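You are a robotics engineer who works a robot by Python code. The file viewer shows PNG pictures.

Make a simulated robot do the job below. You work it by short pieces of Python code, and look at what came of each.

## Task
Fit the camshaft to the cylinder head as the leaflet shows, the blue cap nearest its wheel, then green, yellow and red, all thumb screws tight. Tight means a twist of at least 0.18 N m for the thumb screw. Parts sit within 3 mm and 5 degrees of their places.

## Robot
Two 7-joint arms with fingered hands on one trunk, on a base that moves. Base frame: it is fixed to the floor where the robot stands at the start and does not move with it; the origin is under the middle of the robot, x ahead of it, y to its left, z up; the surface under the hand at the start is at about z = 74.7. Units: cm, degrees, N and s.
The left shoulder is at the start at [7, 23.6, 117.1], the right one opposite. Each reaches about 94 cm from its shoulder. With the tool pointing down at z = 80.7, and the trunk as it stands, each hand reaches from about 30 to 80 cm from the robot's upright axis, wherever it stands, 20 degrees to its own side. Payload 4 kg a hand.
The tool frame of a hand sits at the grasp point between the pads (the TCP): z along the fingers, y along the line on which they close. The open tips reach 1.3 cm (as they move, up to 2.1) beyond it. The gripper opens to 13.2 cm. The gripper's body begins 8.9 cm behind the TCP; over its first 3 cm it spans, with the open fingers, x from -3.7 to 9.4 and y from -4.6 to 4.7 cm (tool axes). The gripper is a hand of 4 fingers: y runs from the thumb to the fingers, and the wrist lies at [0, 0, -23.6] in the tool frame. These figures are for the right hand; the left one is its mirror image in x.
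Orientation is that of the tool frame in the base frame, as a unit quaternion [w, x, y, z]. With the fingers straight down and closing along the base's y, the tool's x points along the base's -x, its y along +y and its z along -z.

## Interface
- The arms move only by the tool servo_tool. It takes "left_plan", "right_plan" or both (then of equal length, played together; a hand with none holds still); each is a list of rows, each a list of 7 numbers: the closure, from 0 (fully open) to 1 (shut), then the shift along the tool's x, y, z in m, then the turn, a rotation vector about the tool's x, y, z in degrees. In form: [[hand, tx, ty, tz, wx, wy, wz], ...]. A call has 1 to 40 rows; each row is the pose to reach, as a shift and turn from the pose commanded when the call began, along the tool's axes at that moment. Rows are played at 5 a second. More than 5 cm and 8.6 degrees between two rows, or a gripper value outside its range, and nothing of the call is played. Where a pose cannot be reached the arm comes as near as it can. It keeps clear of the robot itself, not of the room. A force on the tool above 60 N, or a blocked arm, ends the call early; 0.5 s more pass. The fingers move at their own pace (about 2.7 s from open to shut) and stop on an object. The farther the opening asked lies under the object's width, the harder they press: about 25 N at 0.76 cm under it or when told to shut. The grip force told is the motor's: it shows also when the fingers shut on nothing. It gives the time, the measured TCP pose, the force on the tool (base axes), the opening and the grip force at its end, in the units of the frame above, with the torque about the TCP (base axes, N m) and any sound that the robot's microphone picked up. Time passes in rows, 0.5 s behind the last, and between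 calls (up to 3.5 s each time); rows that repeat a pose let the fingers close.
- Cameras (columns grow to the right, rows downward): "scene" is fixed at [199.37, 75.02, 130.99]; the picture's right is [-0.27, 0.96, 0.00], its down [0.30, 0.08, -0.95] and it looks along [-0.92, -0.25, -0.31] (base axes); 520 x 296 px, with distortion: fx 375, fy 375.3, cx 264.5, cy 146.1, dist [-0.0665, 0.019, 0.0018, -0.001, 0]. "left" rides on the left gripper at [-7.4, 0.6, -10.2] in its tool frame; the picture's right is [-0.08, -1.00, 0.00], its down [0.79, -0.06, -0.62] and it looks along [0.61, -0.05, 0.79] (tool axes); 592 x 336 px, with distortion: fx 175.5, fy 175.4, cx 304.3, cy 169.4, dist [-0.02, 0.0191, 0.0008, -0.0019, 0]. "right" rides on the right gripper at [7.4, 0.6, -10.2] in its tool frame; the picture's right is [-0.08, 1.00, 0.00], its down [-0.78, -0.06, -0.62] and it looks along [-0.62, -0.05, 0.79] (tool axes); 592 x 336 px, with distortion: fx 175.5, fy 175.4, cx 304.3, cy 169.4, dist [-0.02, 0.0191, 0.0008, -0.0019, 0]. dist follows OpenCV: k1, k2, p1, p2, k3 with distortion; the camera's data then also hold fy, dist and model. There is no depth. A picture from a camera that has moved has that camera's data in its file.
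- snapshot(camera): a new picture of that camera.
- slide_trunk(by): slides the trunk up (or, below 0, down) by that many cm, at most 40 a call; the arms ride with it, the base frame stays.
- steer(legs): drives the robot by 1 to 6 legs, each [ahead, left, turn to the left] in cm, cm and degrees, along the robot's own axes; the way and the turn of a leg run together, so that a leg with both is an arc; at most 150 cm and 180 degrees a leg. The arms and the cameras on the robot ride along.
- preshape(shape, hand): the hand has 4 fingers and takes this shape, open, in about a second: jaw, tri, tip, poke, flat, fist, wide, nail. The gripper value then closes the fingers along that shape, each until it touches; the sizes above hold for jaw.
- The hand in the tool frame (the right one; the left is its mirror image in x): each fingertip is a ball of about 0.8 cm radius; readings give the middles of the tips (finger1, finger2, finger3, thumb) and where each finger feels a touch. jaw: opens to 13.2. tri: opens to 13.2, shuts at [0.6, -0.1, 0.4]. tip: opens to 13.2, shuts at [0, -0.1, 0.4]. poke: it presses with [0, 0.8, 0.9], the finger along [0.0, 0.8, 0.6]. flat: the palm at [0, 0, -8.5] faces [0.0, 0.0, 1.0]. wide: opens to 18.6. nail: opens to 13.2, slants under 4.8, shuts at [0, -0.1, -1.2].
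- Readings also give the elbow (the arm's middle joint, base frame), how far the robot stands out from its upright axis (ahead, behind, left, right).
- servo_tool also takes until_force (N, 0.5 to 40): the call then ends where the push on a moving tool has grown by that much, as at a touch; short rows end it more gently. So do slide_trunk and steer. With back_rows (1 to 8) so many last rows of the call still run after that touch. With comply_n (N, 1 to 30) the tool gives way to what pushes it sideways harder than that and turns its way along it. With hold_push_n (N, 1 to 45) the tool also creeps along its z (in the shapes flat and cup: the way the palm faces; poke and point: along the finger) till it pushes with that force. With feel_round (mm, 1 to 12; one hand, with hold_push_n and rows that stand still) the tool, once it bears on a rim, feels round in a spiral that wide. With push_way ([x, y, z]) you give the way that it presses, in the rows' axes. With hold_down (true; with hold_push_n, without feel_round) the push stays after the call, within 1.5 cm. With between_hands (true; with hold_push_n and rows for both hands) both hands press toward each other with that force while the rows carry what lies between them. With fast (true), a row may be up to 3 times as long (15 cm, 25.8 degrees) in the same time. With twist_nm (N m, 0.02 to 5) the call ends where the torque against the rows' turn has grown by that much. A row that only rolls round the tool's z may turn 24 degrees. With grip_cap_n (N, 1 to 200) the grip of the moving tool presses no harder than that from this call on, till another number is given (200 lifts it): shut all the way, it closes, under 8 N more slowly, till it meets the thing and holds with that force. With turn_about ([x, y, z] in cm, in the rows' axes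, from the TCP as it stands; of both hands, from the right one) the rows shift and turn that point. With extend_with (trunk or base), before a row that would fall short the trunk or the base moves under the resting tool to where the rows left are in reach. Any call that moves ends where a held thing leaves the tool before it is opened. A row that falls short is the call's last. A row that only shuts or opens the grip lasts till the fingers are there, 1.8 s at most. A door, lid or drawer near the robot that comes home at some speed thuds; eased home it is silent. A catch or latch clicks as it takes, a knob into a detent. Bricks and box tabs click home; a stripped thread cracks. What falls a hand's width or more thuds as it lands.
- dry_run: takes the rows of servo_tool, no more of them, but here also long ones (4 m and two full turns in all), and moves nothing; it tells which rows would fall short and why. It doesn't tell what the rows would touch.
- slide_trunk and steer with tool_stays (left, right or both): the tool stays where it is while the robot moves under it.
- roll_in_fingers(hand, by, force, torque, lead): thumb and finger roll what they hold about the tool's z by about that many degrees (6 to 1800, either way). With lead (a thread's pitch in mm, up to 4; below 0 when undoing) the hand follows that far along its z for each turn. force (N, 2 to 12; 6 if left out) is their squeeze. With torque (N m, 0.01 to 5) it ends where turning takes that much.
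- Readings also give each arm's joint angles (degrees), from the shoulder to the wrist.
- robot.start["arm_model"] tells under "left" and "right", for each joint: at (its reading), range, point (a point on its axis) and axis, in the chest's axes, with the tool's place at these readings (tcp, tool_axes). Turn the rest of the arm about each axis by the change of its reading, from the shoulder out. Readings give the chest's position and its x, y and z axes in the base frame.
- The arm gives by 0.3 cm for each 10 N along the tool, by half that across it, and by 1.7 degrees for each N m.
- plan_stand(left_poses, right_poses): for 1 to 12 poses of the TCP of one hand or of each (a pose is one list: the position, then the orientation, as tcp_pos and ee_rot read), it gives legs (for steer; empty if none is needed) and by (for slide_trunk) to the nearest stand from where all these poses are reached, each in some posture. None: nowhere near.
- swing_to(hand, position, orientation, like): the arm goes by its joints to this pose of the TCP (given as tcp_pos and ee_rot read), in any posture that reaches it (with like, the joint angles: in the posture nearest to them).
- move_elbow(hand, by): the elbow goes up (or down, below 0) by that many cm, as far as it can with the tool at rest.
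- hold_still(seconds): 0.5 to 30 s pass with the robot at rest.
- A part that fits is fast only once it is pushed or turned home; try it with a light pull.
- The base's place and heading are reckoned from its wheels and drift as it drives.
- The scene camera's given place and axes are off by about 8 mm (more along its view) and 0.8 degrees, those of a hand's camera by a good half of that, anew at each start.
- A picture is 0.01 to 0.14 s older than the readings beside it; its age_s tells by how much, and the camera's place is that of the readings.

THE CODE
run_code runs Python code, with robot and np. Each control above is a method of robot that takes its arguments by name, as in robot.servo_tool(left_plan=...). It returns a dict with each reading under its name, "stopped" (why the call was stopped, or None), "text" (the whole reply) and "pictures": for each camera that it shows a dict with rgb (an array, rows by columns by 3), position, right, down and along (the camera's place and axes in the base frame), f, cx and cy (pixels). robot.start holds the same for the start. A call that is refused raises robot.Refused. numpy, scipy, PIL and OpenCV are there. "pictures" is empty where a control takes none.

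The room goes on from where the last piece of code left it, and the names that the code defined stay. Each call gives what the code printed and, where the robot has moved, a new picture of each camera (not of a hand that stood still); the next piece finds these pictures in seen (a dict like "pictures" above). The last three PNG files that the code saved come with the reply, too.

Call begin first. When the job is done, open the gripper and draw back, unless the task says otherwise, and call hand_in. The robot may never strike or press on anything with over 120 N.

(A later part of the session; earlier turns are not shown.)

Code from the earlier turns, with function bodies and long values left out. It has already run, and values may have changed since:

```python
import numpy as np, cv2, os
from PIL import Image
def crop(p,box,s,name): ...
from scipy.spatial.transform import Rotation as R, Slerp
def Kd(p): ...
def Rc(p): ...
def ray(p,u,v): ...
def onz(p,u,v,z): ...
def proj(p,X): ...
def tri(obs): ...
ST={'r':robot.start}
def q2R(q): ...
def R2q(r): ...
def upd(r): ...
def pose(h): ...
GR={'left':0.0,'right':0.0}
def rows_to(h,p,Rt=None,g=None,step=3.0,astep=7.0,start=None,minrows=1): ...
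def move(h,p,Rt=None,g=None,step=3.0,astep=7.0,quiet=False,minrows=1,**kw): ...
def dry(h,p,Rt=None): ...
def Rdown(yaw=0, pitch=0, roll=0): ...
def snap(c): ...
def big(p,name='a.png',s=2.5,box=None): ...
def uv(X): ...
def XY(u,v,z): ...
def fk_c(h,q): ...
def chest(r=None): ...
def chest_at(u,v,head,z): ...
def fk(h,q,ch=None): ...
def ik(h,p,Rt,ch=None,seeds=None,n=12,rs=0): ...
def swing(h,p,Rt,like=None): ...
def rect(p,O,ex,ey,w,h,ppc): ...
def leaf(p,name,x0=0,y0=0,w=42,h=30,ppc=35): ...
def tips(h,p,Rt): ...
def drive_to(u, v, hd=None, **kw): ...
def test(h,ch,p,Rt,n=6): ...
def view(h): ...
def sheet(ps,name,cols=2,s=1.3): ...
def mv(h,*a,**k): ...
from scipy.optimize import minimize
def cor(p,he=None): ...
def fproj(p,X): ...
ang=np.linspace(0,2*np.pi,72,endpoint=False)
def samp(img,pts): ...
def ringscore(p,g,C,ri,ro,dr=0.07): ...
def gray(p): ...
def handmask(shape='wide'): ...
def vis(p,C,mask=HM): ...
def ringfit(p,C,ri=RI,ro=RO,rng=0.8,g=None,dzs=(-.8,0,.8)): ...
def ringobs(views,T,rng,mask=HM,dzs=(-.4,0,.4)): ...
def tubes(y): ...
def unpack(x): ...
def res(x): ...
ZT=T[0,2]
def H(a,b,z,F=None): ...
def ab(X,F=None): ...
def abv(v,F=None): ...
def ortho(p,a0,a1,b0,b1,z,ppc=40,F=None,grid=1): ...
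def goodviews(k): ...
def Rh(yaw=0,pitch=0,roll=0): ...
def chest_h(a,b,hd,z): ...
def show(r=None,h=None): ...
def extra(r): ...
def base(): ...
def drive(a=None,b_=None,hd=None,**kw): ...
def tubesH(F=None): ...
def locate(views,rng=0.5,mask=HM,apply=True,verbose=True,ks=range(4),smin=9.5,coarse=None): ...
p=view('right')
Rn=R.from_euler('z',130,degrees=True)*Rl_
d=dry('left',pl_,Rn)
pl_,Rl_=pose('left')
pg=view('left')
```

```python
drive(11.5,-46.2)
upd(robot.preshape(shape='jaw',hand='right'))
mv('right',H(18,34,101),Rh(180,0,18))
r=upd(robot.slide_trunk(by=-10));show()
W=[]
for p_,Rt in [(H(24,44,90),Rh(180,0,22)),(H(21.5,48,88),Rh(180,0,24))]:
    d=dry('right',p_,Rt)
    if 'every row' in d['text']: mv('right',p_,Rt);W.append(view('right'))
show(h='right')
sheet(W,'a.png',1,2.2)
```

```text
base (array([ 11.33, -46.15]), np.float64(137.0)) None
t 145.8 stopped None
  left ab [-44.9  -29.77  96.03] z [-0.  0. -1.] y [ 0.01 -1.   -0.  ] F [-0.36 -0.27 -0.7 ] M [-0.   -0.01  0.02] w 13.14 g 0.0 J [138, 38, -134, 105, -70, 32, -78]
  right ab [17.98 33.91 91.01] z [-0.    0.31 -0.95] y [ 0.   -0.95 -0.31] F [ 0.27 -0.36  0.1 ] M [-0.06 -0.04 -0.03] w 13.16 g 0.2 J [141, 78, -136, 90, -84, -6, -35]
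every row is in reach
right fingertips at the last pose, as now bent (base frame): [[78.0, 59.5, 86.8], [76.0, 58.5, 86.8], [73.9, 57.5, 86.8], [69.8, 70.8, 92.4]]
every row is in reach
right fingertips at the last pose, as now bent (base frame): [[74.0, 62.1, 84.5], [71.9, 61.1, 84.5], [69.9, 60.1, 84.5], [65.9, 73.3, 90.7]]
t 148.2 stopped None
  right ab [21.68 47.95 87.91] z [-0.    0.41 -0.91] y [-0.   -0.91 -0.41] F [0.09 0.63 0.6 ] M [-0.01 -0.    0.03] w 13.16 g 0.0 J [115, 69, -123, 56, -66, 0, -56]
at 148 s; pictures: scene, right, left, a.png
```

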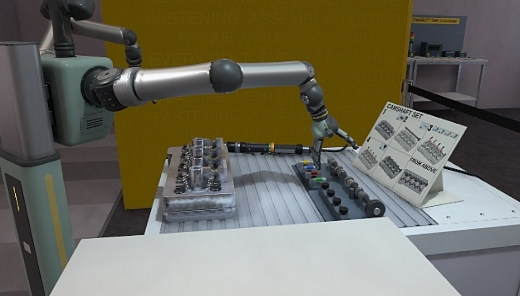

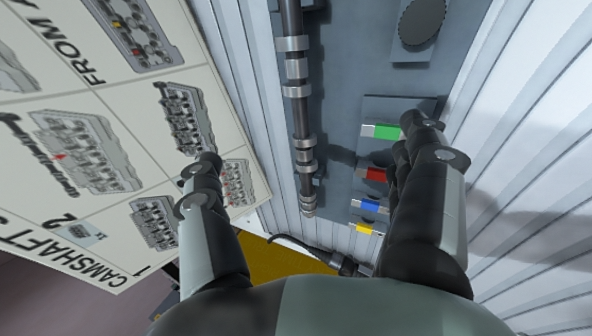

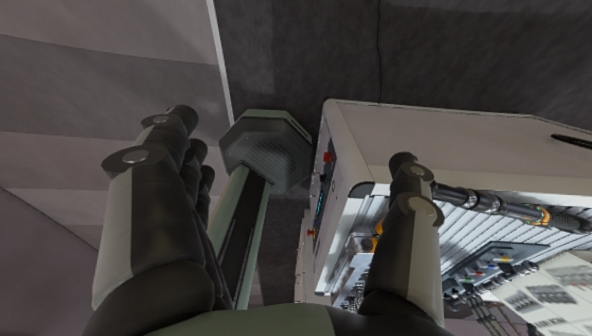

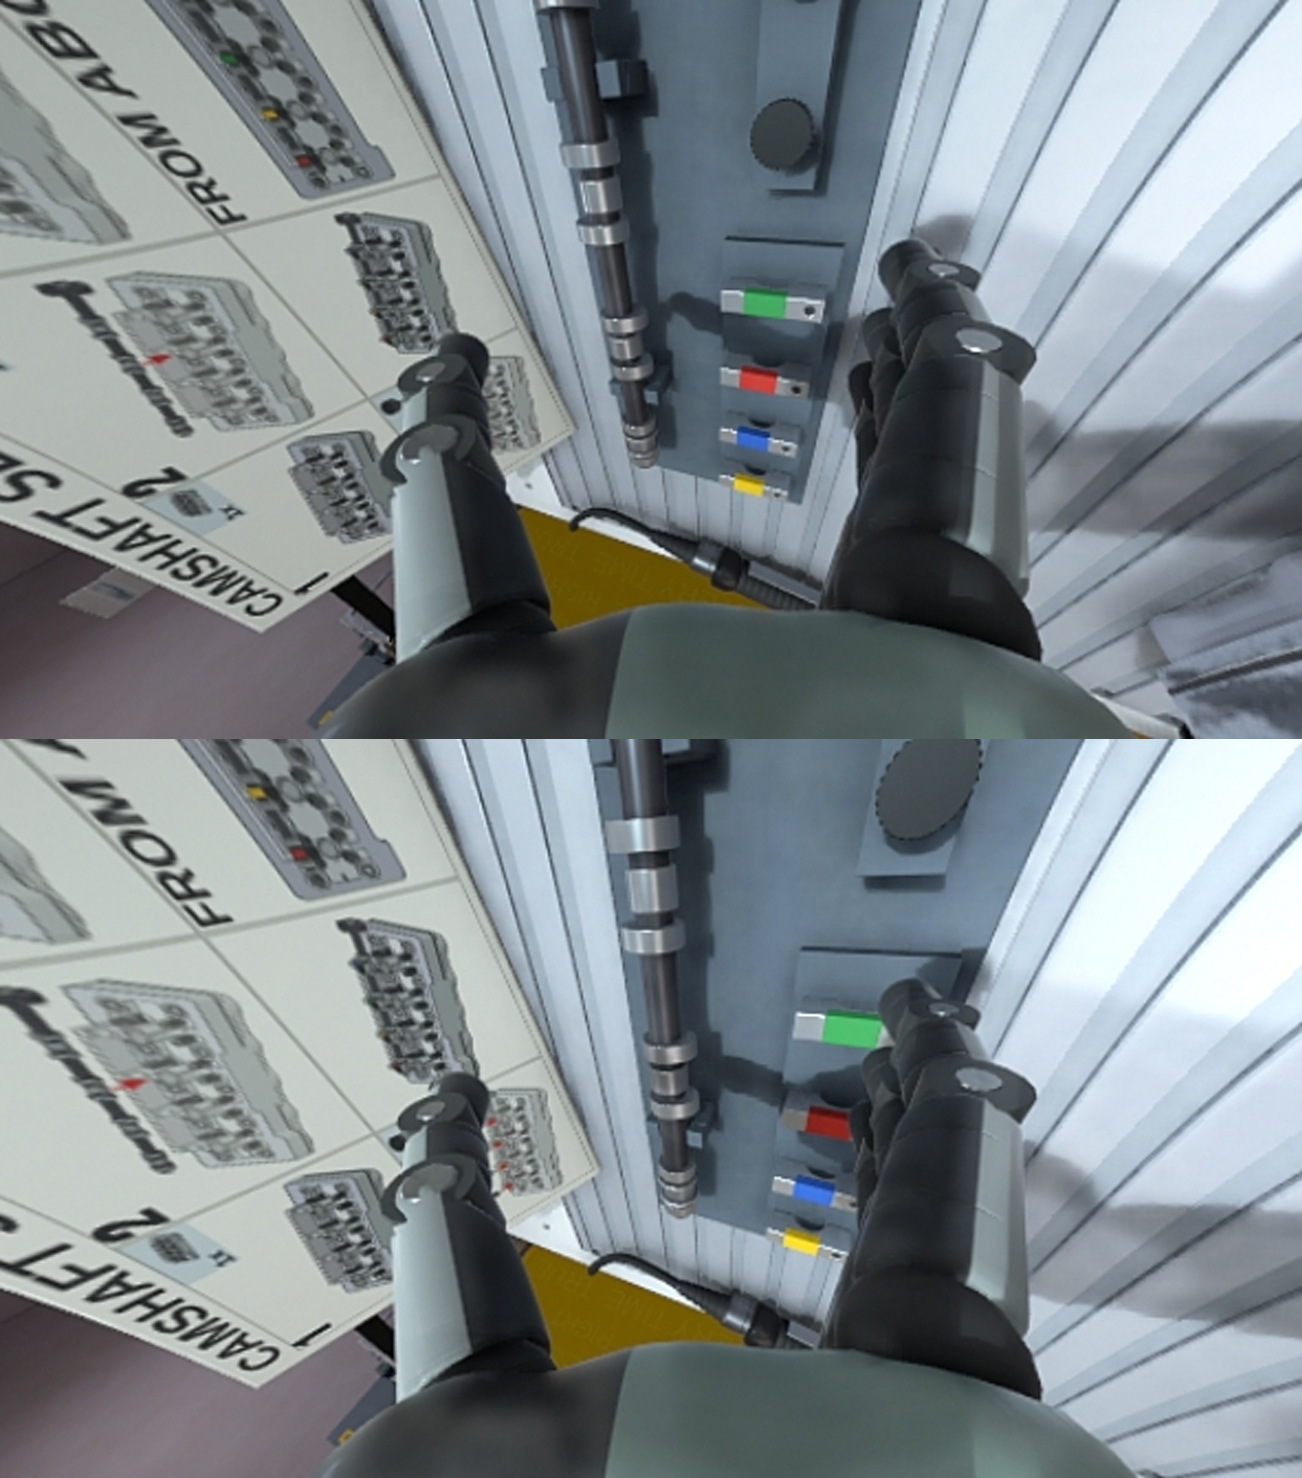

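```python
def tryview(p_,Rt,L,h='right'):
    d=robot.dry_run(**{h+'_plan':rows_to(h,p_,Rt)})
    if 'every row' in d['text']: mv(h,p_,Rt);L.append(view(h));return True
    print('skip',ab(p_),d['text'][:160]);return False
tryview(H(14,47,89),Rh(165,0,22),W)
tryview(H(18,44,90),Rh(90,-12,0),W)
tryview(H(30,44,90),Rh(90,-12,0),W)
tryview(H(24,40,96),Rh(90,-5,0),W)
show(h='right')
sheet(W[2:],'a.png',2,1.3)
WC=[cor(p) for p in W]
```

```text
skip [24. 40. 96.] right hand would fall short: row 4 (row 4: joint 3, 5 at its end (1 is at the shoulder); short by 2.1 cm and 2.0 degrees; another posture of the arm reaches the
t 154.0 stopped None
  right ab [30.   44.15 89.92] z [ 0.    0.21 -0.98] y [-1. -0. -0.] F [-0.22 -0.22  0.3 ] M [-0.02 -0.01 -0.02] w 13.16 g 0.0 J [115, 68, -118, 36, -83, 6, 14]
at 154 s; pictures: scene, right, a.png
```

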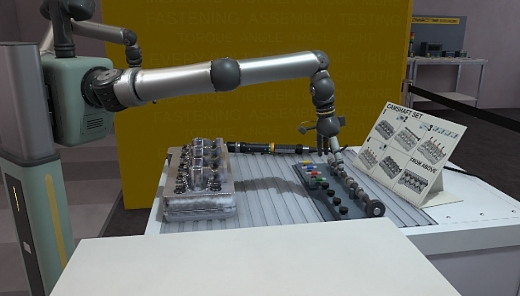

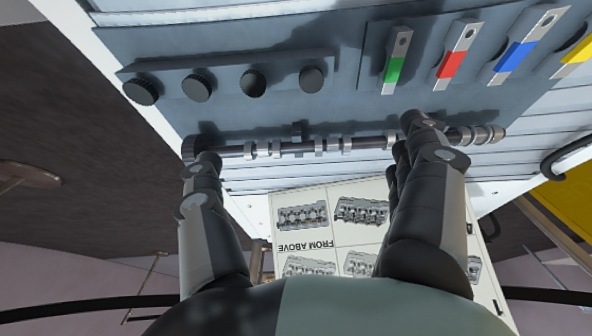

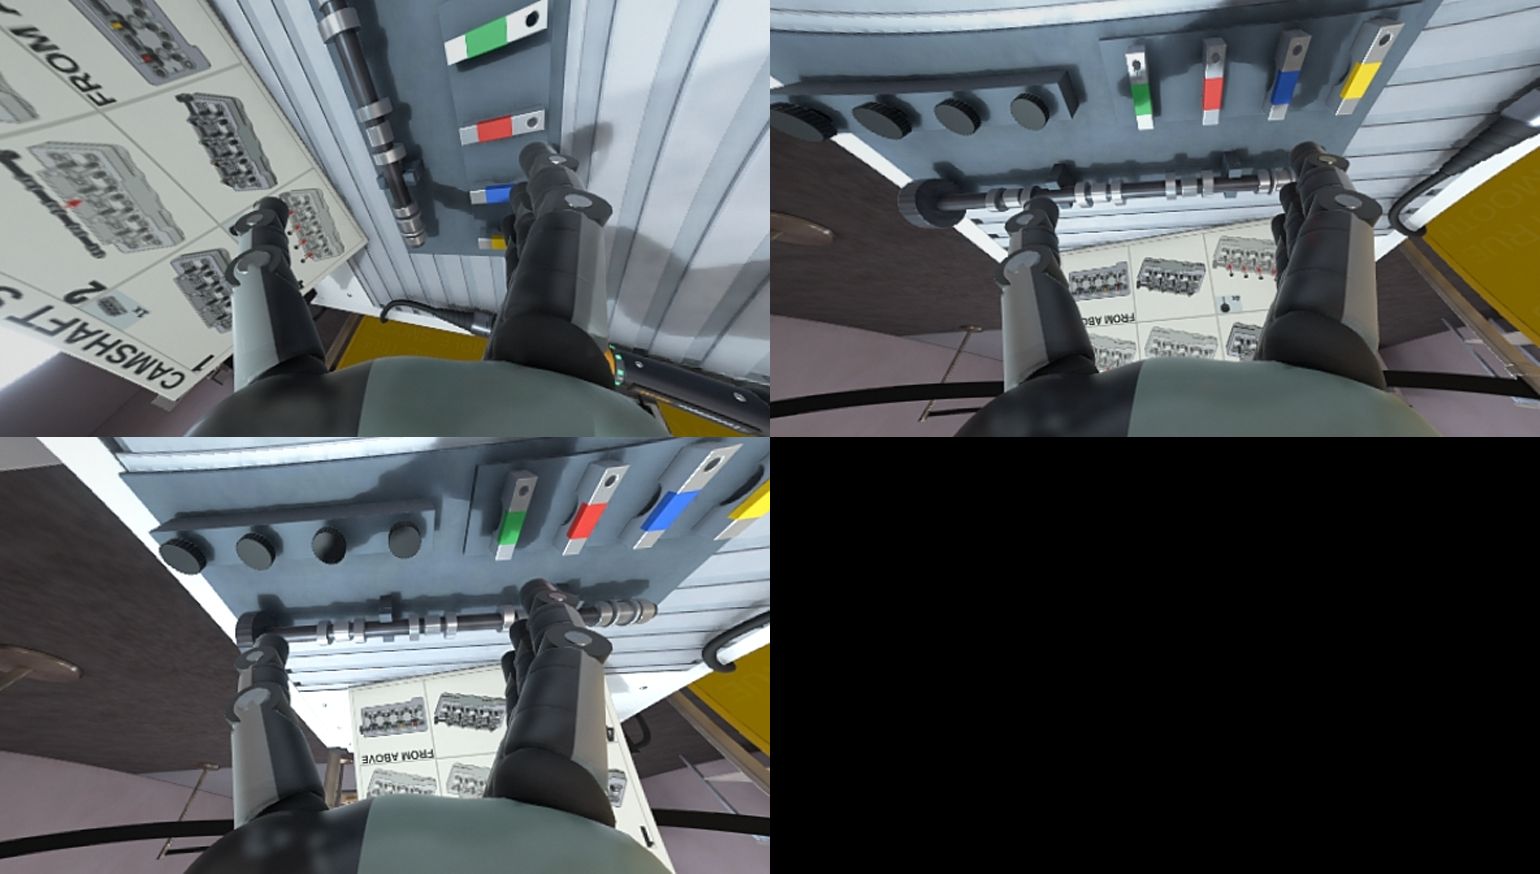

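```python
for nm,ob in [('j3',[(WC[0],600/2.2,196/2.2),(WC[1],652/2.2,(890-739)/2.2),(WC[3],(1097-770)/1.3,191/1.3),(WC[4],432/1.3,(624-437)/1.3)]),
              ('j2',[(WC[0],625/2.2,347/2.2),(WC[1],669/2.2,(1080-739)/2.2),(WC[2],381/1.3,133/1.3),(WC[3],(1190-770)/1.3,186/1.3)])]:
    X,e=tri(ob);print(nm,ab(X),e)
Image.fromarray(np.vstack([ortho(p,0,50,47.5,54.5,80,30,grid=1) for p in WC])).save('a.png')
```

```text
j3 [26.39 51.79 80.1 ] [[0.2, 0.1], [2.9, -1.2], [1.4, 1.0], [-0.7, 1.1]]
j2 [16.02 51.88 79.92] [[0.3, -0.0], [1.9, -0.5], [-2.1, 1.2], [-0.0, 0.1]]
at 154 s; pictures: a.png
```

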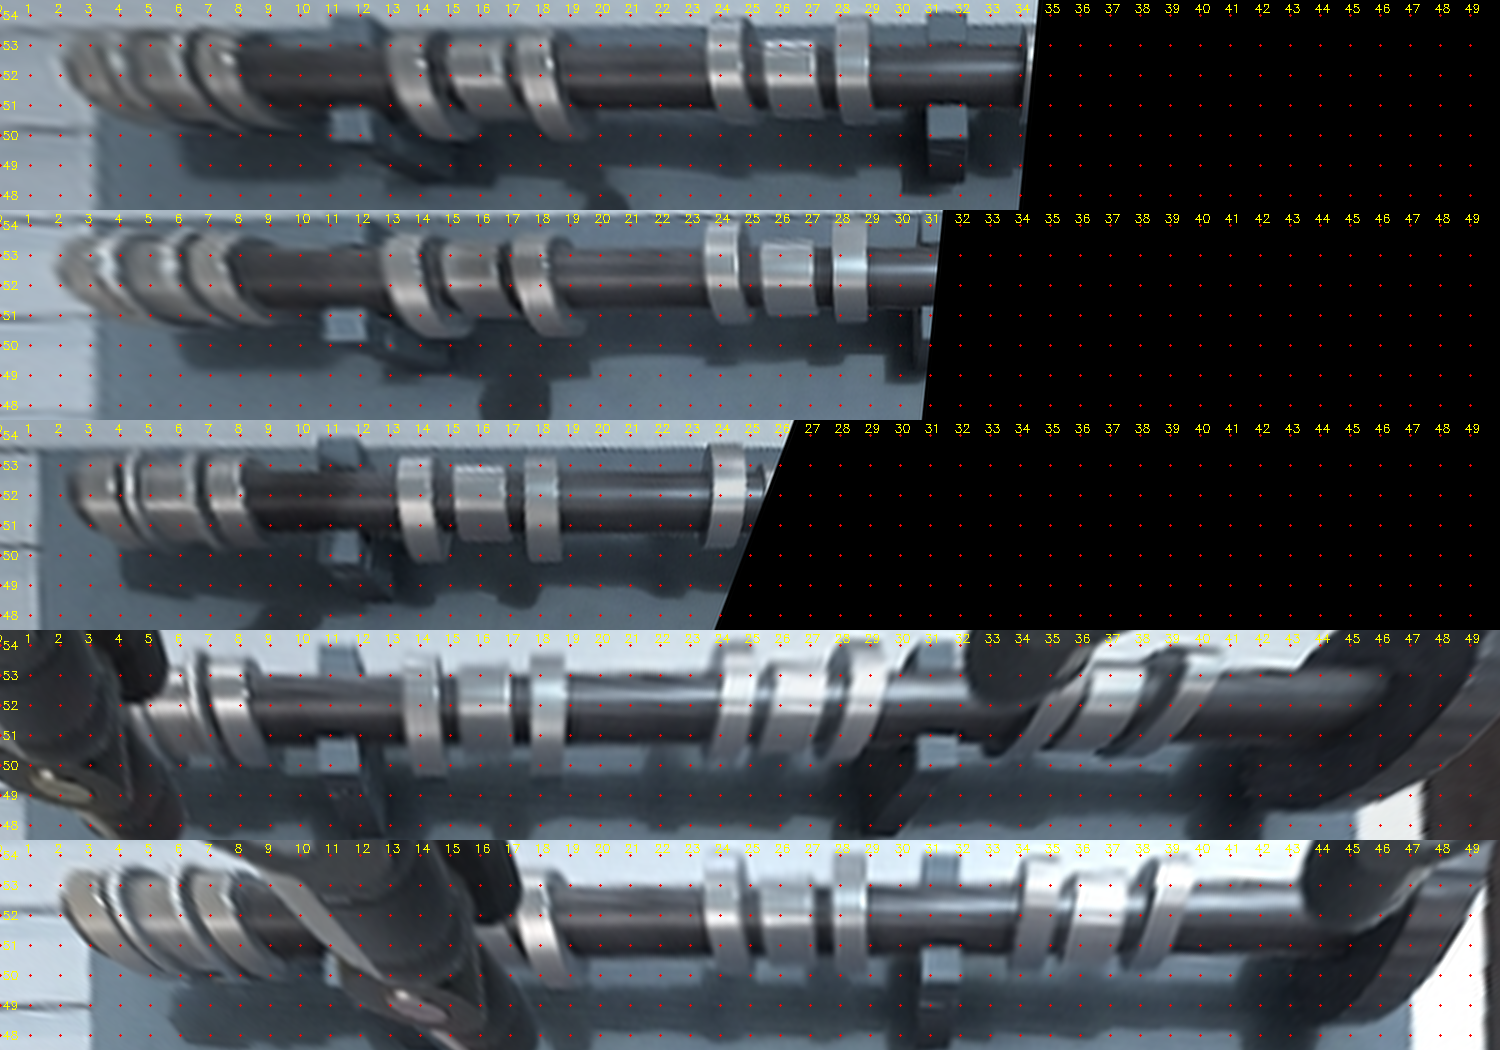

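```python
def grip(h,g,n=1,quiet=False,**kw):
    GR[h]=g
    r=upd(robot.servo_tool(**{h+'_plan':[[float(g),0,0,0,0,0,0]]*n},**kw))
    if not quiet: print('g',g,'w',r[h+'_gripper_width'],'f',r[h+'_grasp_force'],r[h+'_fingertips']);extra(r)
    return r
mv('right',H(24,46,89),Rh(135,-8,15))
mv('right',H(21.1,48,89),Rh(180,0,25))
for g in (0.85,0.7,0.52): grip('right',g,2)
Rg=Rh(180,0,25)
for roll in (20,25,28):
    print(roll,robot.dry_run(right_plan=rows_to('right',H(21.1,51.9,80),Rh(180,0,roll)))['text'])
show(h='right')
W2=[view('right')]
```

```text
g 0.85 w 1.85 f 0.1 [[2.38, 1.35, 0.36], [-0.03, 1.42, 0.44], [-2.3, 1.41, 0.38], [0.02, -1.51, 0.22]]
g 0.7 w 4.02 f 0.0 [[2.36, 2.8, 0.51], [0.0, 2.8, 0.46], [-2.33, 2.78, 0.45], [0.05, -2.91, 0.37]]
g 0.52 w 6.21 f 0.2 [[2.32, 3.98, 0.52], [-0.05, 3.85, 0.48], [-2.29, 3.86, 0.49], [0.02, -4.07, 0.34]]
20 every row is in reach
right fingertips at the last pose, as now bent (base frame): [[70.4, 68.2, 78.1], [68.4, 67.2, 78.1], [66.3, 66.2, 78.1], [65.1, 73.9, 81.0]]
25 every row is in reach
right fingertips at the last pose, as now bent (base frame): [[70.4, 68.4, 77.8], [68.3, 67.3, 77.8], [66.2, 66.3, 77.8], [65.1, 73.8, 81.4]]
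28 every row is in reach
right fingertips at the last pose, as now bent (base frame): [[70.3, 68.5, 77.6], [68.3, 67.5, 77.6], [66.2, 66.4, 77.6], [65.2, 73.7, 81.6]]
t 163.4 stopped None
  right ab [21.25 47.9  89.43] z [-0.    0.43 -0.91] y [ 0.   -0.91 -0.43] F [-0.27  0.36  0.3 ] M [ 0.   -0.01  0.05] w 6.21 g 0.2 J [120, 69, -127, 58, -67, -1, -55]
at 163 s; pictures: scene, right
```

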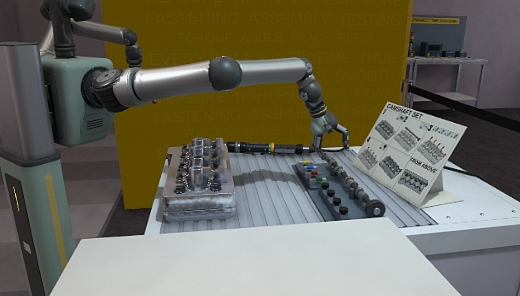

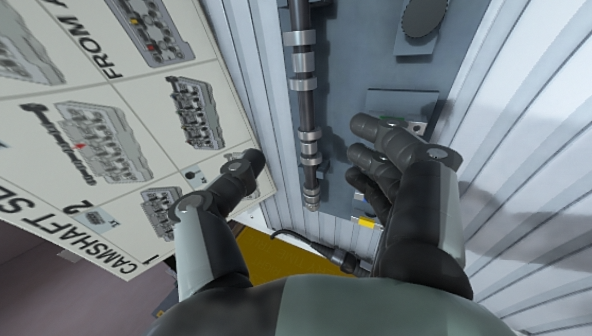

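```python
def fine(h,p,Rt,tol=0.08,n=2,**kw):
    for i in range(n):
        p0,R0=pose(h)
        if np.linalg.norm(p0-p)<tol and (R0.inv()*Rt).magnitude()<np.radians(.3): break
        r=move(h,p,Rt,quiet=True,minrows=2,**kw)
        if r['stopped']: show(r,h);break
    return ST['r']
Rg=Rh(180,0,22);zt=Rg.apply([0,0,1])
Pg=H(21.1,51.95,80)-0.35*zt
mv('right',Pg-4*zt,Rg);fine('right',Pg-4*zt,Rg)
W2.append(view('right'))
r=move('right',Pg,Rg,step=0.7,until_force=5)
W2.append(view('right'))
Image.fromarray(np.vstack([ortho(cor(p),8,34,47.5,55.5,80,45,grid=1) for p in W2])).save('a.png')
```

```text
t 168.7 stopped None
  right ab [21.14 51.94 80.38] z [ 0.    0.38 -0.93] y [ 0.   -0.93 -0.38] F [ 0.18 -0.54 -0.2 ] M [-0.01  0.02  0.  ] w 6.21 g 0.0 J [96, 55, -128, 29, -54, 19, -57]
at 169 s; pictures: scene, right, a.png
```

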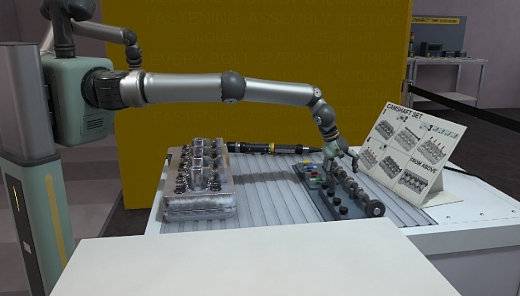

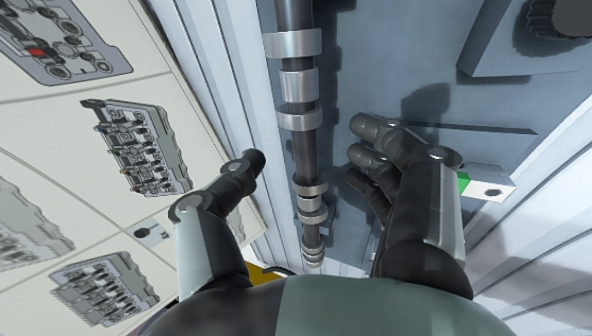

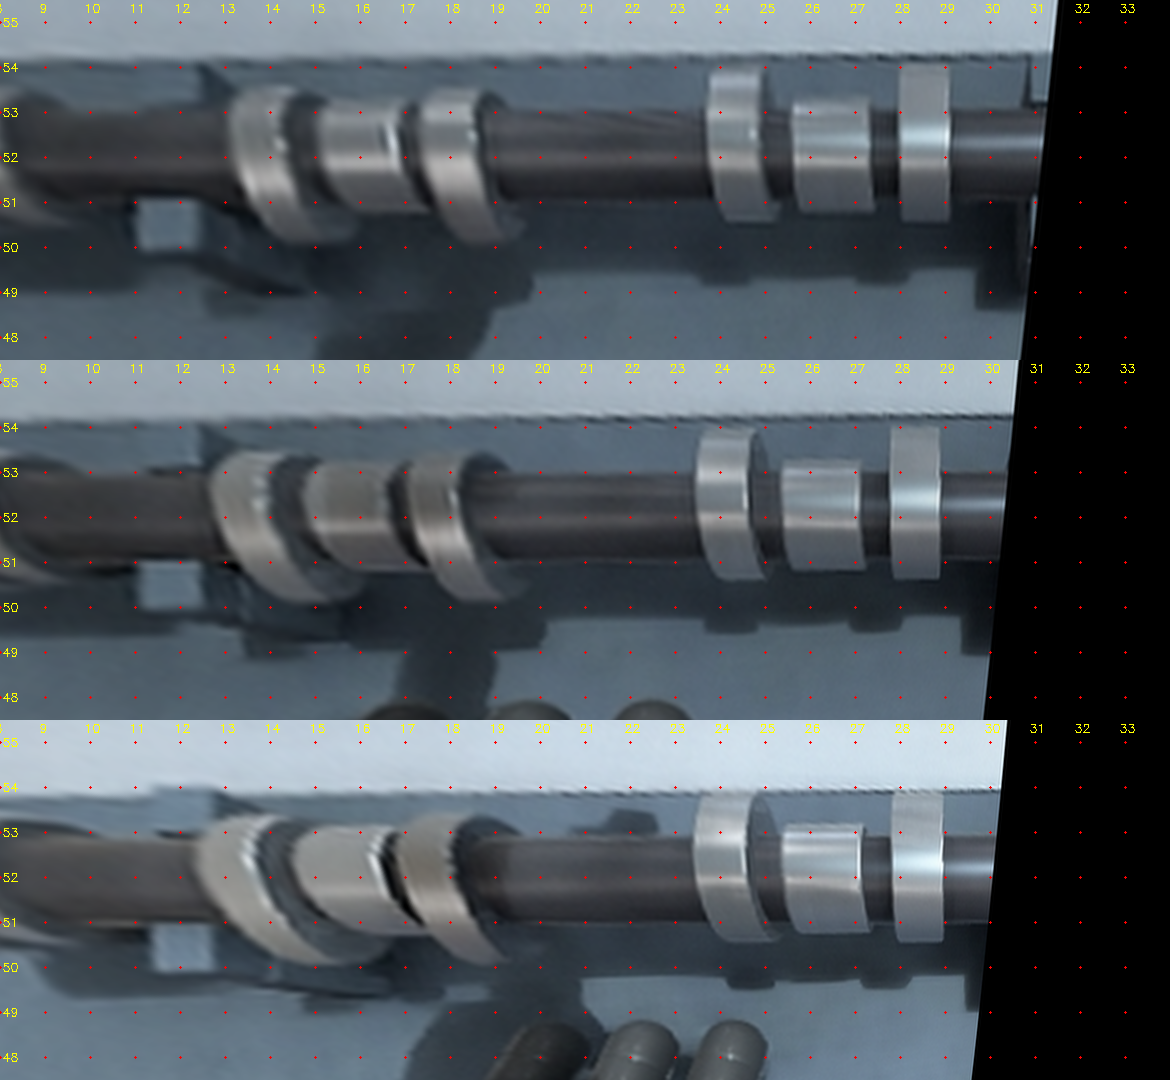

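```python
r=upd(robot.hold_still(seconds=1));F0=np.array(r['right_wrist_force']);M0=np.array(r['right_moment']);show(r,'right')
r=grip('right',1.0,1);r=upd(robot.hold_still(seconds=1));show(r,'right');print(r['right_fingertips'])
CS=[view('right')]
def nudge(h,d,w=None,n=2,**kw):
    # shift d (head frame, cm) from the commanded pose; w rotation vector in head frame (deg)
    p0,R0=pose(h);dv=H(d[0],d[1],d[2])-H(0,0,0);dl=R0.inv().apply(dv)/100
    wl=np.zeros(3) if w is None else R0.inv().apply(H(w[0],w[1],w[2])-H(0,0,0))
    rows=[[float(GR[h])]+list(map(float,dl*i/n))+list(map(float,wl*i/n)) for i in range(1,n+1)]
    return upd(robot.servo_tool(**{h+'_plan':rows},**kw))
for i in range(3):
    r=nudge('right',[0,0,0.35]);r=upd(robot.hold_still(seconds=0.6));show(r,'right')
CS.append(view('right'))
sheet(CS,'a.png',2,1.3)
```

```text
t 169.7 stopped None
  right ab [21.31 51.83 80.49] z [-0.    0.38 -0.93] y [ 0.   -0.93 -0.38] F [-0.71 -0.31  1.  ] M [0.   0.01 0.  ] w 6.21 g 0.2 J [97, 55, -128, 29, -55, 19, -57]
g 1.0 w 1.34 f 4.9 [[2.33, 1.34, 0.32], [0.03, 0.75, 0.39], [-2.31, 1.82, 0.42], [0.02, -0.55, -0.08]]
  >> right_touch: [[2.5, 0.97, 1.06], [-0.31, 0.51, 0.94], [-2.61, 1.42, 0.79], [0.46, -0.63, 0.97]]
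t 173.8 stopped None
  right ab [21.27 51.84 80.74] z [-0.    0.38 -0.93] y [ 0.   -0.93 -0.38] F [ 1.93 -5.09  8.4 ] M [ 0.   -0.01  0.03] w 1.33 g 5.3 J [97, 55, -128, 29, -55, 19, -58]
  >> right_touch: [-, [-0.01, 0.45, 1.09], [-2.57, 1.42, 0.81], [0.1, -0.71, 0.91]]
[[2.24, 1.56, 0.37], [-0.03, 0.9, 0.49], [-2.33, 1.99, 0.53], [-0.02, -0.9, 0.05]]
t 175.3 stopped None
  right ab [21.31 51.8  81.  ] z [-0.    0.38 -0.93] y [ 0.   -0.93 -0.38] F [ 0.27 -3.26  3.2 ] M [-0.08  0.01  0.02] w 1.02 g 5.1 J [97, 55, -128, 30, -55, 19, -58]
  >> right_touch: [[2.41, 0.88, 0.94], [0.06, 0.49, 1.25], [-2.59, 1.48, 0.86], [0.0, -0.51, 0.99]]
t 176.8 stopped None
  right ab [21.26 51.74 81.09] z [-0.    0.38 -0.93] y [ 0.   -0.93 -0.38] F [ 0.85 -2.1   1.7 ] M [-0.   -0.01  0.03] w 0.69 g 5.8 J [98, 56, -127, 31, -56, 18, -58]
  >> right_touch: [[2.41, 0.64, 1.07], -, [-2.64, 1.16, 0.81], -]
t 178.5 stopped None
  right ab [21.24 51.65 81.51] z [-0.    0.38 -0.93] y [ 0.   -0.93 -0.38] F [ 0.49 -0.8   0.3 ] M [-0.03  0.01 -0.01] w 0.49 g 4.9 J [99, 56, -127, 31, -56, 18, -58]
  >> right_touch: [[2.56, 0.9, 1.42], -, [-2.69, 1.45, 1.31], -]
at 178 s; pictures: scene, right, a.png
```

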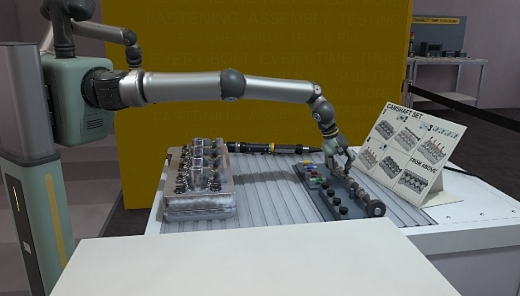

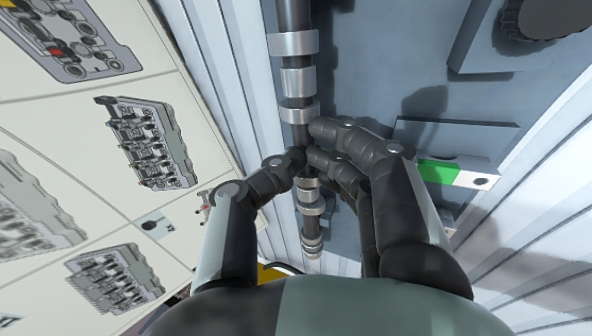

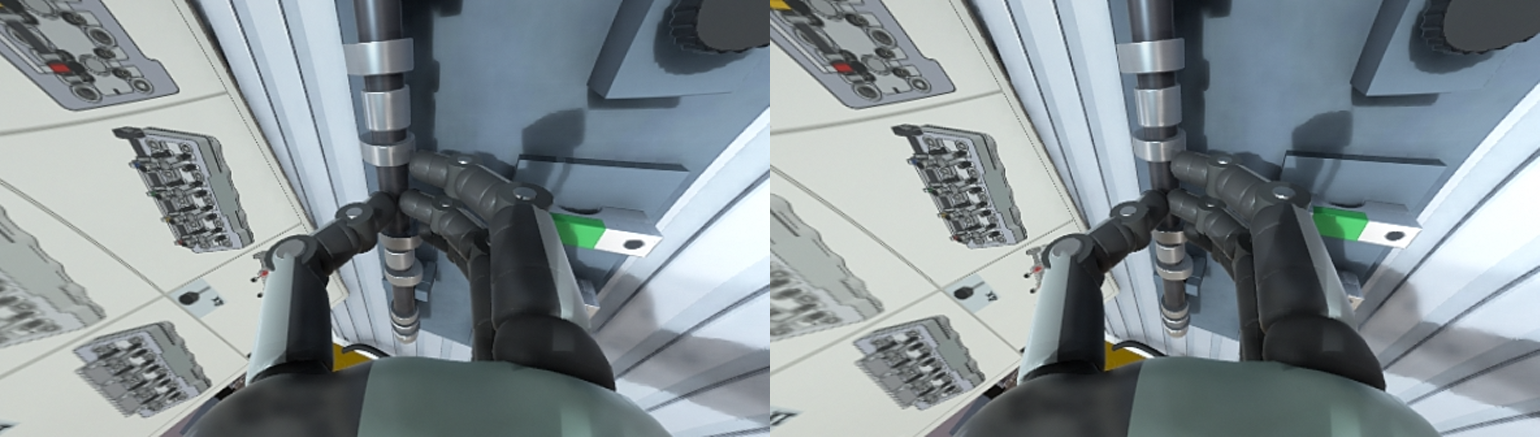

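```python
ft=np.array(ST['r']['right_fingertips']);pa=view('right')
r=grip('right',0.55,2);r=upd(robot.hold_still(seconds=0.6));pb=view('right');ftb=np.array(r['right_fingertips'])
def tool_of(p):
    # tool pose belonging to a picture (from its nominal camera data)
    s=1 if p['hand']=='right' else -1
    return p['tcp'],q2R(p['q'])
def overlay(p,items,box,s,name=None):
    im=cv2.resize(p['rgb'][box[1]:box[3],box[0]:box[2]],None,fx=s,fy=s,interpolation=cv2.INTER_CUBIC)
    for pts,col in items:
        for q in np.atleast_2d(fproj(p,pts)): cv2.circle(im,(int(round((q[0]-box[0]+.5)*s-.5)),int(round((q[1]-box[1]+.5)*s-.5))),1,col,-1)
    if name: Image.fromarray(im).save(name)
    return im
def ballpts(p,C,r_=0.8):
    d=C-p['position'];d/=np.linalg.norm(d);e1=np.cross(d,[0.3,0.2,1]);e1/=np.linalg.norm(e1);e2=np.cross(d,e1)
    return C+r_*(np.cos(ang)[:,None]*e1+np.sin(ang)[:,None]*e2)
def cylpts(p,A,B,r_,n=30):
    ax=(B-A)/np.linalg.norm(B-A);d=p['position']-A;d-=ax*(d@ax);D=np.linalg.norm(d);d/=D;e=np.cross(ax,d)
    c=r_/D;s=np.sqrt(1-c*c);L=A+np.linspace(0,1,n)[:,None]*(B-A)
    return np.vstack([L+r_*(c*d+s*e),L+r_*(c*d-s*e)])
ims=[]
for p,f_ in ((pa,ft),(pb,ftb)):
    pc=cor(p);t,Rt=tool_of(p)
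    it=[(ballpts(pc,t+Rt.apply(c)),(255,0,0)) for c in f_]+[(cylpts(pc,H(2,51.95,80),H(31,51.95,80),1.0,60),(0,255,0))]
    ims.append(overlay(pc,it,(220,0,400,270),4))
Image.fromarray(np.hstack(ims)).save('a.png');show(h='right')
```

```text
g 0.55 w 5.83 f 0.0 [[2.3, 3.87, 0.63], [-0.01, 3.76, 0.5], [-2.33, 3.7, 0.53], [0.04, -3.94, 0.41]]
t 180.4 stopped None
  right ab [21.24 51.69 81.46] z [-0.    0.38 -0.93] y [ 0.   -0.93 -0.38] F [ 0.18 -0.76 -0.5 ] M [ 0.   -0.01  0.02] w 5.84 g 0.1 J [98, 56, -127, 31, -56, 18, -58]
at 180 s; pictures: scene, right, a.png
```

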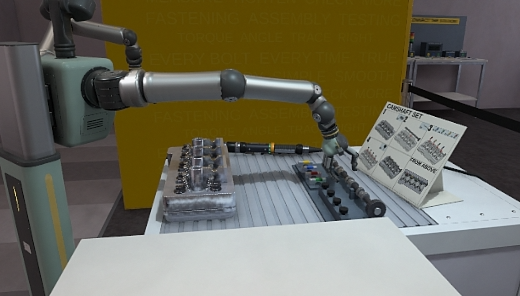

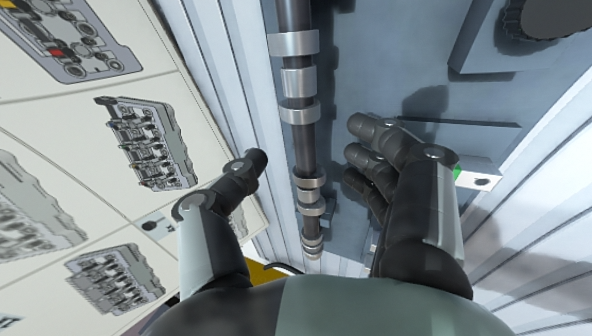

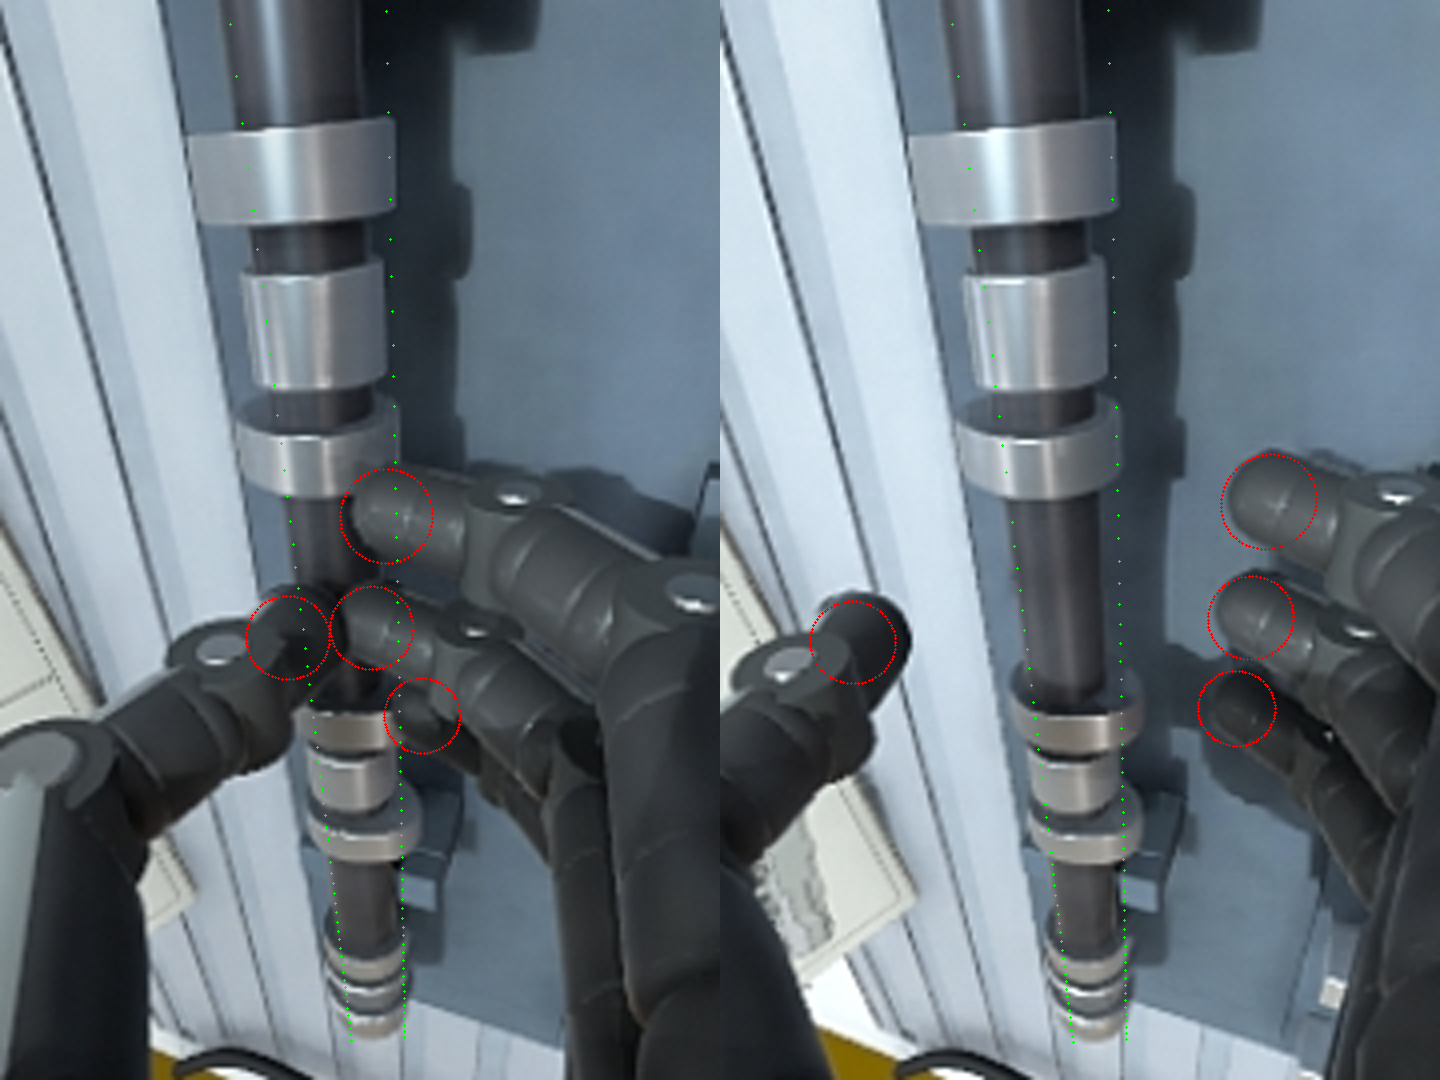

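```python
pc=cor(pb)
for z in (79,79.5,80,80.5):
    A_=ab(onz(pc,298.9,80.6,z));B_=ab(onz(pc,308.0,193.9,z));print(z,A_,B_,A_[0]-B_[0])
allv=[cor(p) for p in W+W2+[pb]]
segs=[(8.8,10.4),(19.4,23.0),(29.3,30.5),(32.4,33.6),(39.8,42.5)]
gs=[gray(p) for p in allv]
def shaftscore(x,per=False):
    b0,z0,db,dz,r_=x;out=[]
    for p,g in zip(allv,gs):
        s=0
        for a0,a1 in segs:
            A_=H(a0,b0+db*(a0-21),z0+dz*(a0-21));B_=H(a1,b0+db*(a1-21),z0+dz*(a1-21));n=int((a1-a0)*5)
            i_=fproj(p,cylpts(p,A_,B_,r_-.08,n));o_=fproj(p,cylpts(p,A_,B_,r_+.08,n))
            ok=(o_[:,0]>1)&(o_[:,0]<590)&(o_[:,1]>1)&(o_[:,1]<334)&((A_-p['position'])@p['along']>2)
            s+=(np.sqrt(np.abs(samp(g,i_)-samp(g,o_))+2)*ok).sum()
        out.append(s)
    return np.array(out) if per else sum(out)
res_=sorted([(shaftscore([b,z,0,0,r_]),b,z,r_) for b in np.arange(51.2,53,.1) for z in np.arange(78.4,80.8,.15) for r_ in (.9,1.,1.1)],reverse=True)
print(np.array(res_[:6]))
so=minimize(lambda x:-shaftscore(x),[res_[0][1],res_[0][2],0,0,res_[0][3]],method='Nelder-Mead',options={'initial_simplex':np.array([res_[0][1],res_[0][2],0,0,res_[0][3]])+np.vstack([np.zeros(5),np.diag([.1,.1,.005,.005,.05])])});print(so.x.round(3).tolist())
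```

```text
79 [26.24 52.64 79.  ] [14.88 52.63 79.  ] 11.359076913083472
79.5 [26.35 52.42 79.5 ] [15.45 52.4  79.5 ] 10.896212837752527
80 [26.45 52.2  80.  ] [16.02 52.18 80.  ] 10.433348762421591
80.5 [26.56 51.97 80.5 ] [16.59 51.96 80.5 ] 9.97048468709065
[[2521.38   52.2    79.6     0.9 ]
 [2501.11   52.3    79.45    0.9 ]
 [2488.28   52.1    79.75    0.9 ]
 [2481.45   52.4    79.3     0.9 ]
 [2460.39   52.8    80.35    1.1 ]
 [2453.19   52.3    79.45    1.  ]]
[52.2, 79.491, -0.004, 0.014, 0.913]
at 180 s; pictures: none, as the robot has not moved
```

```python
Rg=Rh(180,0,24);zt=Rg.apply([0,0,1])
Pg=H(21.2,52.25,79.45)+0.0*zt
print(robot.dry_run(right_plan=rows_to('right',Pg,Rg))['text'])
r=move('right',Pg,Rg,step=0.6,until_force=5)
r=grip('right',1.0,1);r=upd(robot.hold_still(seconds=1));show(r,'right');print(r['right_fingertips'])
```

```text
every row is in reach
right fingertips at the last pose, as now bent (base frame): [[70.4, 68.7, 77.2], [68.3, 67.7, 77.3], [66.2, 66.6, 77.4], [65.2, 73.8, 80.6]]
t 181.8 stopped None
  right ab [21.22 52.17 79.41] z [-0.01  0.41 -0.91] y [ 0.   -0.91 -0.41] F [-0.27 -0.76 -0.9 ] M [-0.05  0.03  0.01] w 5.84 g 0.2 J [96, 57, -126, 33, -52, 16, -56]
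g 1.0 w 1.69 f 25.5 [[2.3, 1.46, 0.55], [0.01, 1.22, 0.55], [-2.34, 1.51, 0.5], [0.0, -2.13, 0.26]]
  >> right_touch: [[2.46, 0.99, 0.44], [0.05, 0.56, 0.36], -, [-0.02, -1.22, 0.22]]
t 184.9 stopped None
  right ab [21.13 52.29 79.3 ] z [-0.01  0.41 -0.91] y [ 0.   -0.91 -0.41] F [0.35 1.61 0.6 ] M [ 0.02  0.04 -0.03] w 1.59 g 24.9 J [96, 57, -126, 33, -52, 16, -56]
  >> right_touch: [[2.51, 1.13, 0.37], [-0.01, 0.62, 0.39], [-2.38, 1.09, 0.19], [-0.01, -1.3, 0.18]]
[[2.3, 1.46, 0.55], [0.01, 1.1, 0.56], [-2.26, 1.17, 0.37], [0.0, -1.91, 0.26]]
at 185 s; pictures: scene, right
```

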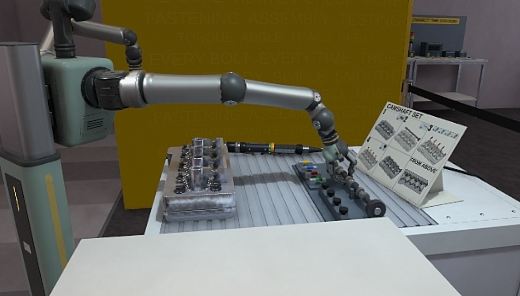

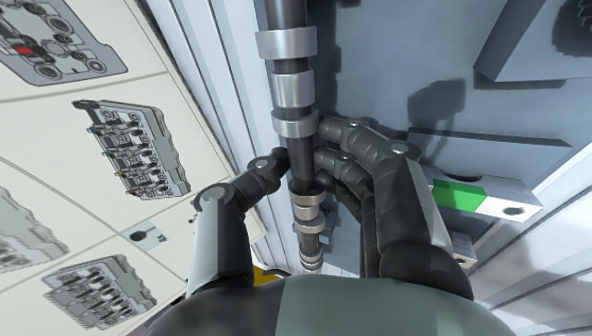

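```python
CS=[view('right')]
for i in range(4):
    r=nudge('right',[0,0,0.3]);r=upd(robot.hold_still(seconds=0.6));show(r,'right')
CS.append(view('right'))
sheet(CS,'a.png',2,1.3)
crop(snap('scene'),(280,130,420,230),8,'b.png')
```

```text
t 186.0 stopped None
  right ab [21.13 52.29 79.35] z [-0.    0.4  -0.92] y [-0.   -0.92 -0.4 ] F [ 0.36  0.05 -7.4 ] M [-0.04  0.04 -0.06] w 1.58 g 24.7 J [96, 57, -126, 33, -52, 15, -56]
  >> right_touch: [[2.47, 1.03, 0.5], [0.01, 0.67, 0.41], [-2.37, 1.07, 0.26], [-0.04, -1.18, 0.12]]
t 187.3 stopped None
  right ab [21.23 52.17 79.62] z [-0.01  0.4  -0.91] y [ 0.   -0.91 -0.4 ] F [ 0.22  0.   -8.8 ] M [-0.05  0.13 -0.04] w 1.59 g 24.9 J [96, 57, -126, 33, -52, 16, -56]
  >> right_touch: [[2.56, 1.13, 0.54], [-0.03, 0.62, 0.34], [-2.42, 1.16, 0.34], [0.04, -1.21, 0.21]]
t 188.6 stopped None
  right ab [21.49 52.28 79.85] z [-0.01  0.4  -0.92] y [-0.   -0.92 -0.4 ] F [ -1.88  -0.63 -12.1 ] M [-0.05  0.18 -0.05] w 1.55 g 25.0 J [96, 57, -126, 33, -53, 16, -57]
  >> right_touch: [[2.49, 1.02, 0.54], [0.07, 0.56, 0.39], [-2.46, 0.98, 0.27], [0.0, -1.23, 0.15]]
t 190.0 stopped None
  right ab [21.36 52.21 80.03] z [-0.01  0.4  -0.92] y [-0.   -0.92 -0.4 ] F [  0.85   0.14 -15.1 ] M [-0.03  0.21 -0.02] w 1.51 g 25.5 J [97, 58, -125, 34, -53, 15, -57]
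  >> right_touch: [[2.54, 1.14, 0.45], [-0.03, 0.74, 0.4], [-2.34, 1.15, 0.29], [-0.04, -1.2, 0.34]]
at 190 s; pictures: scene, right, a.png, b.png
```

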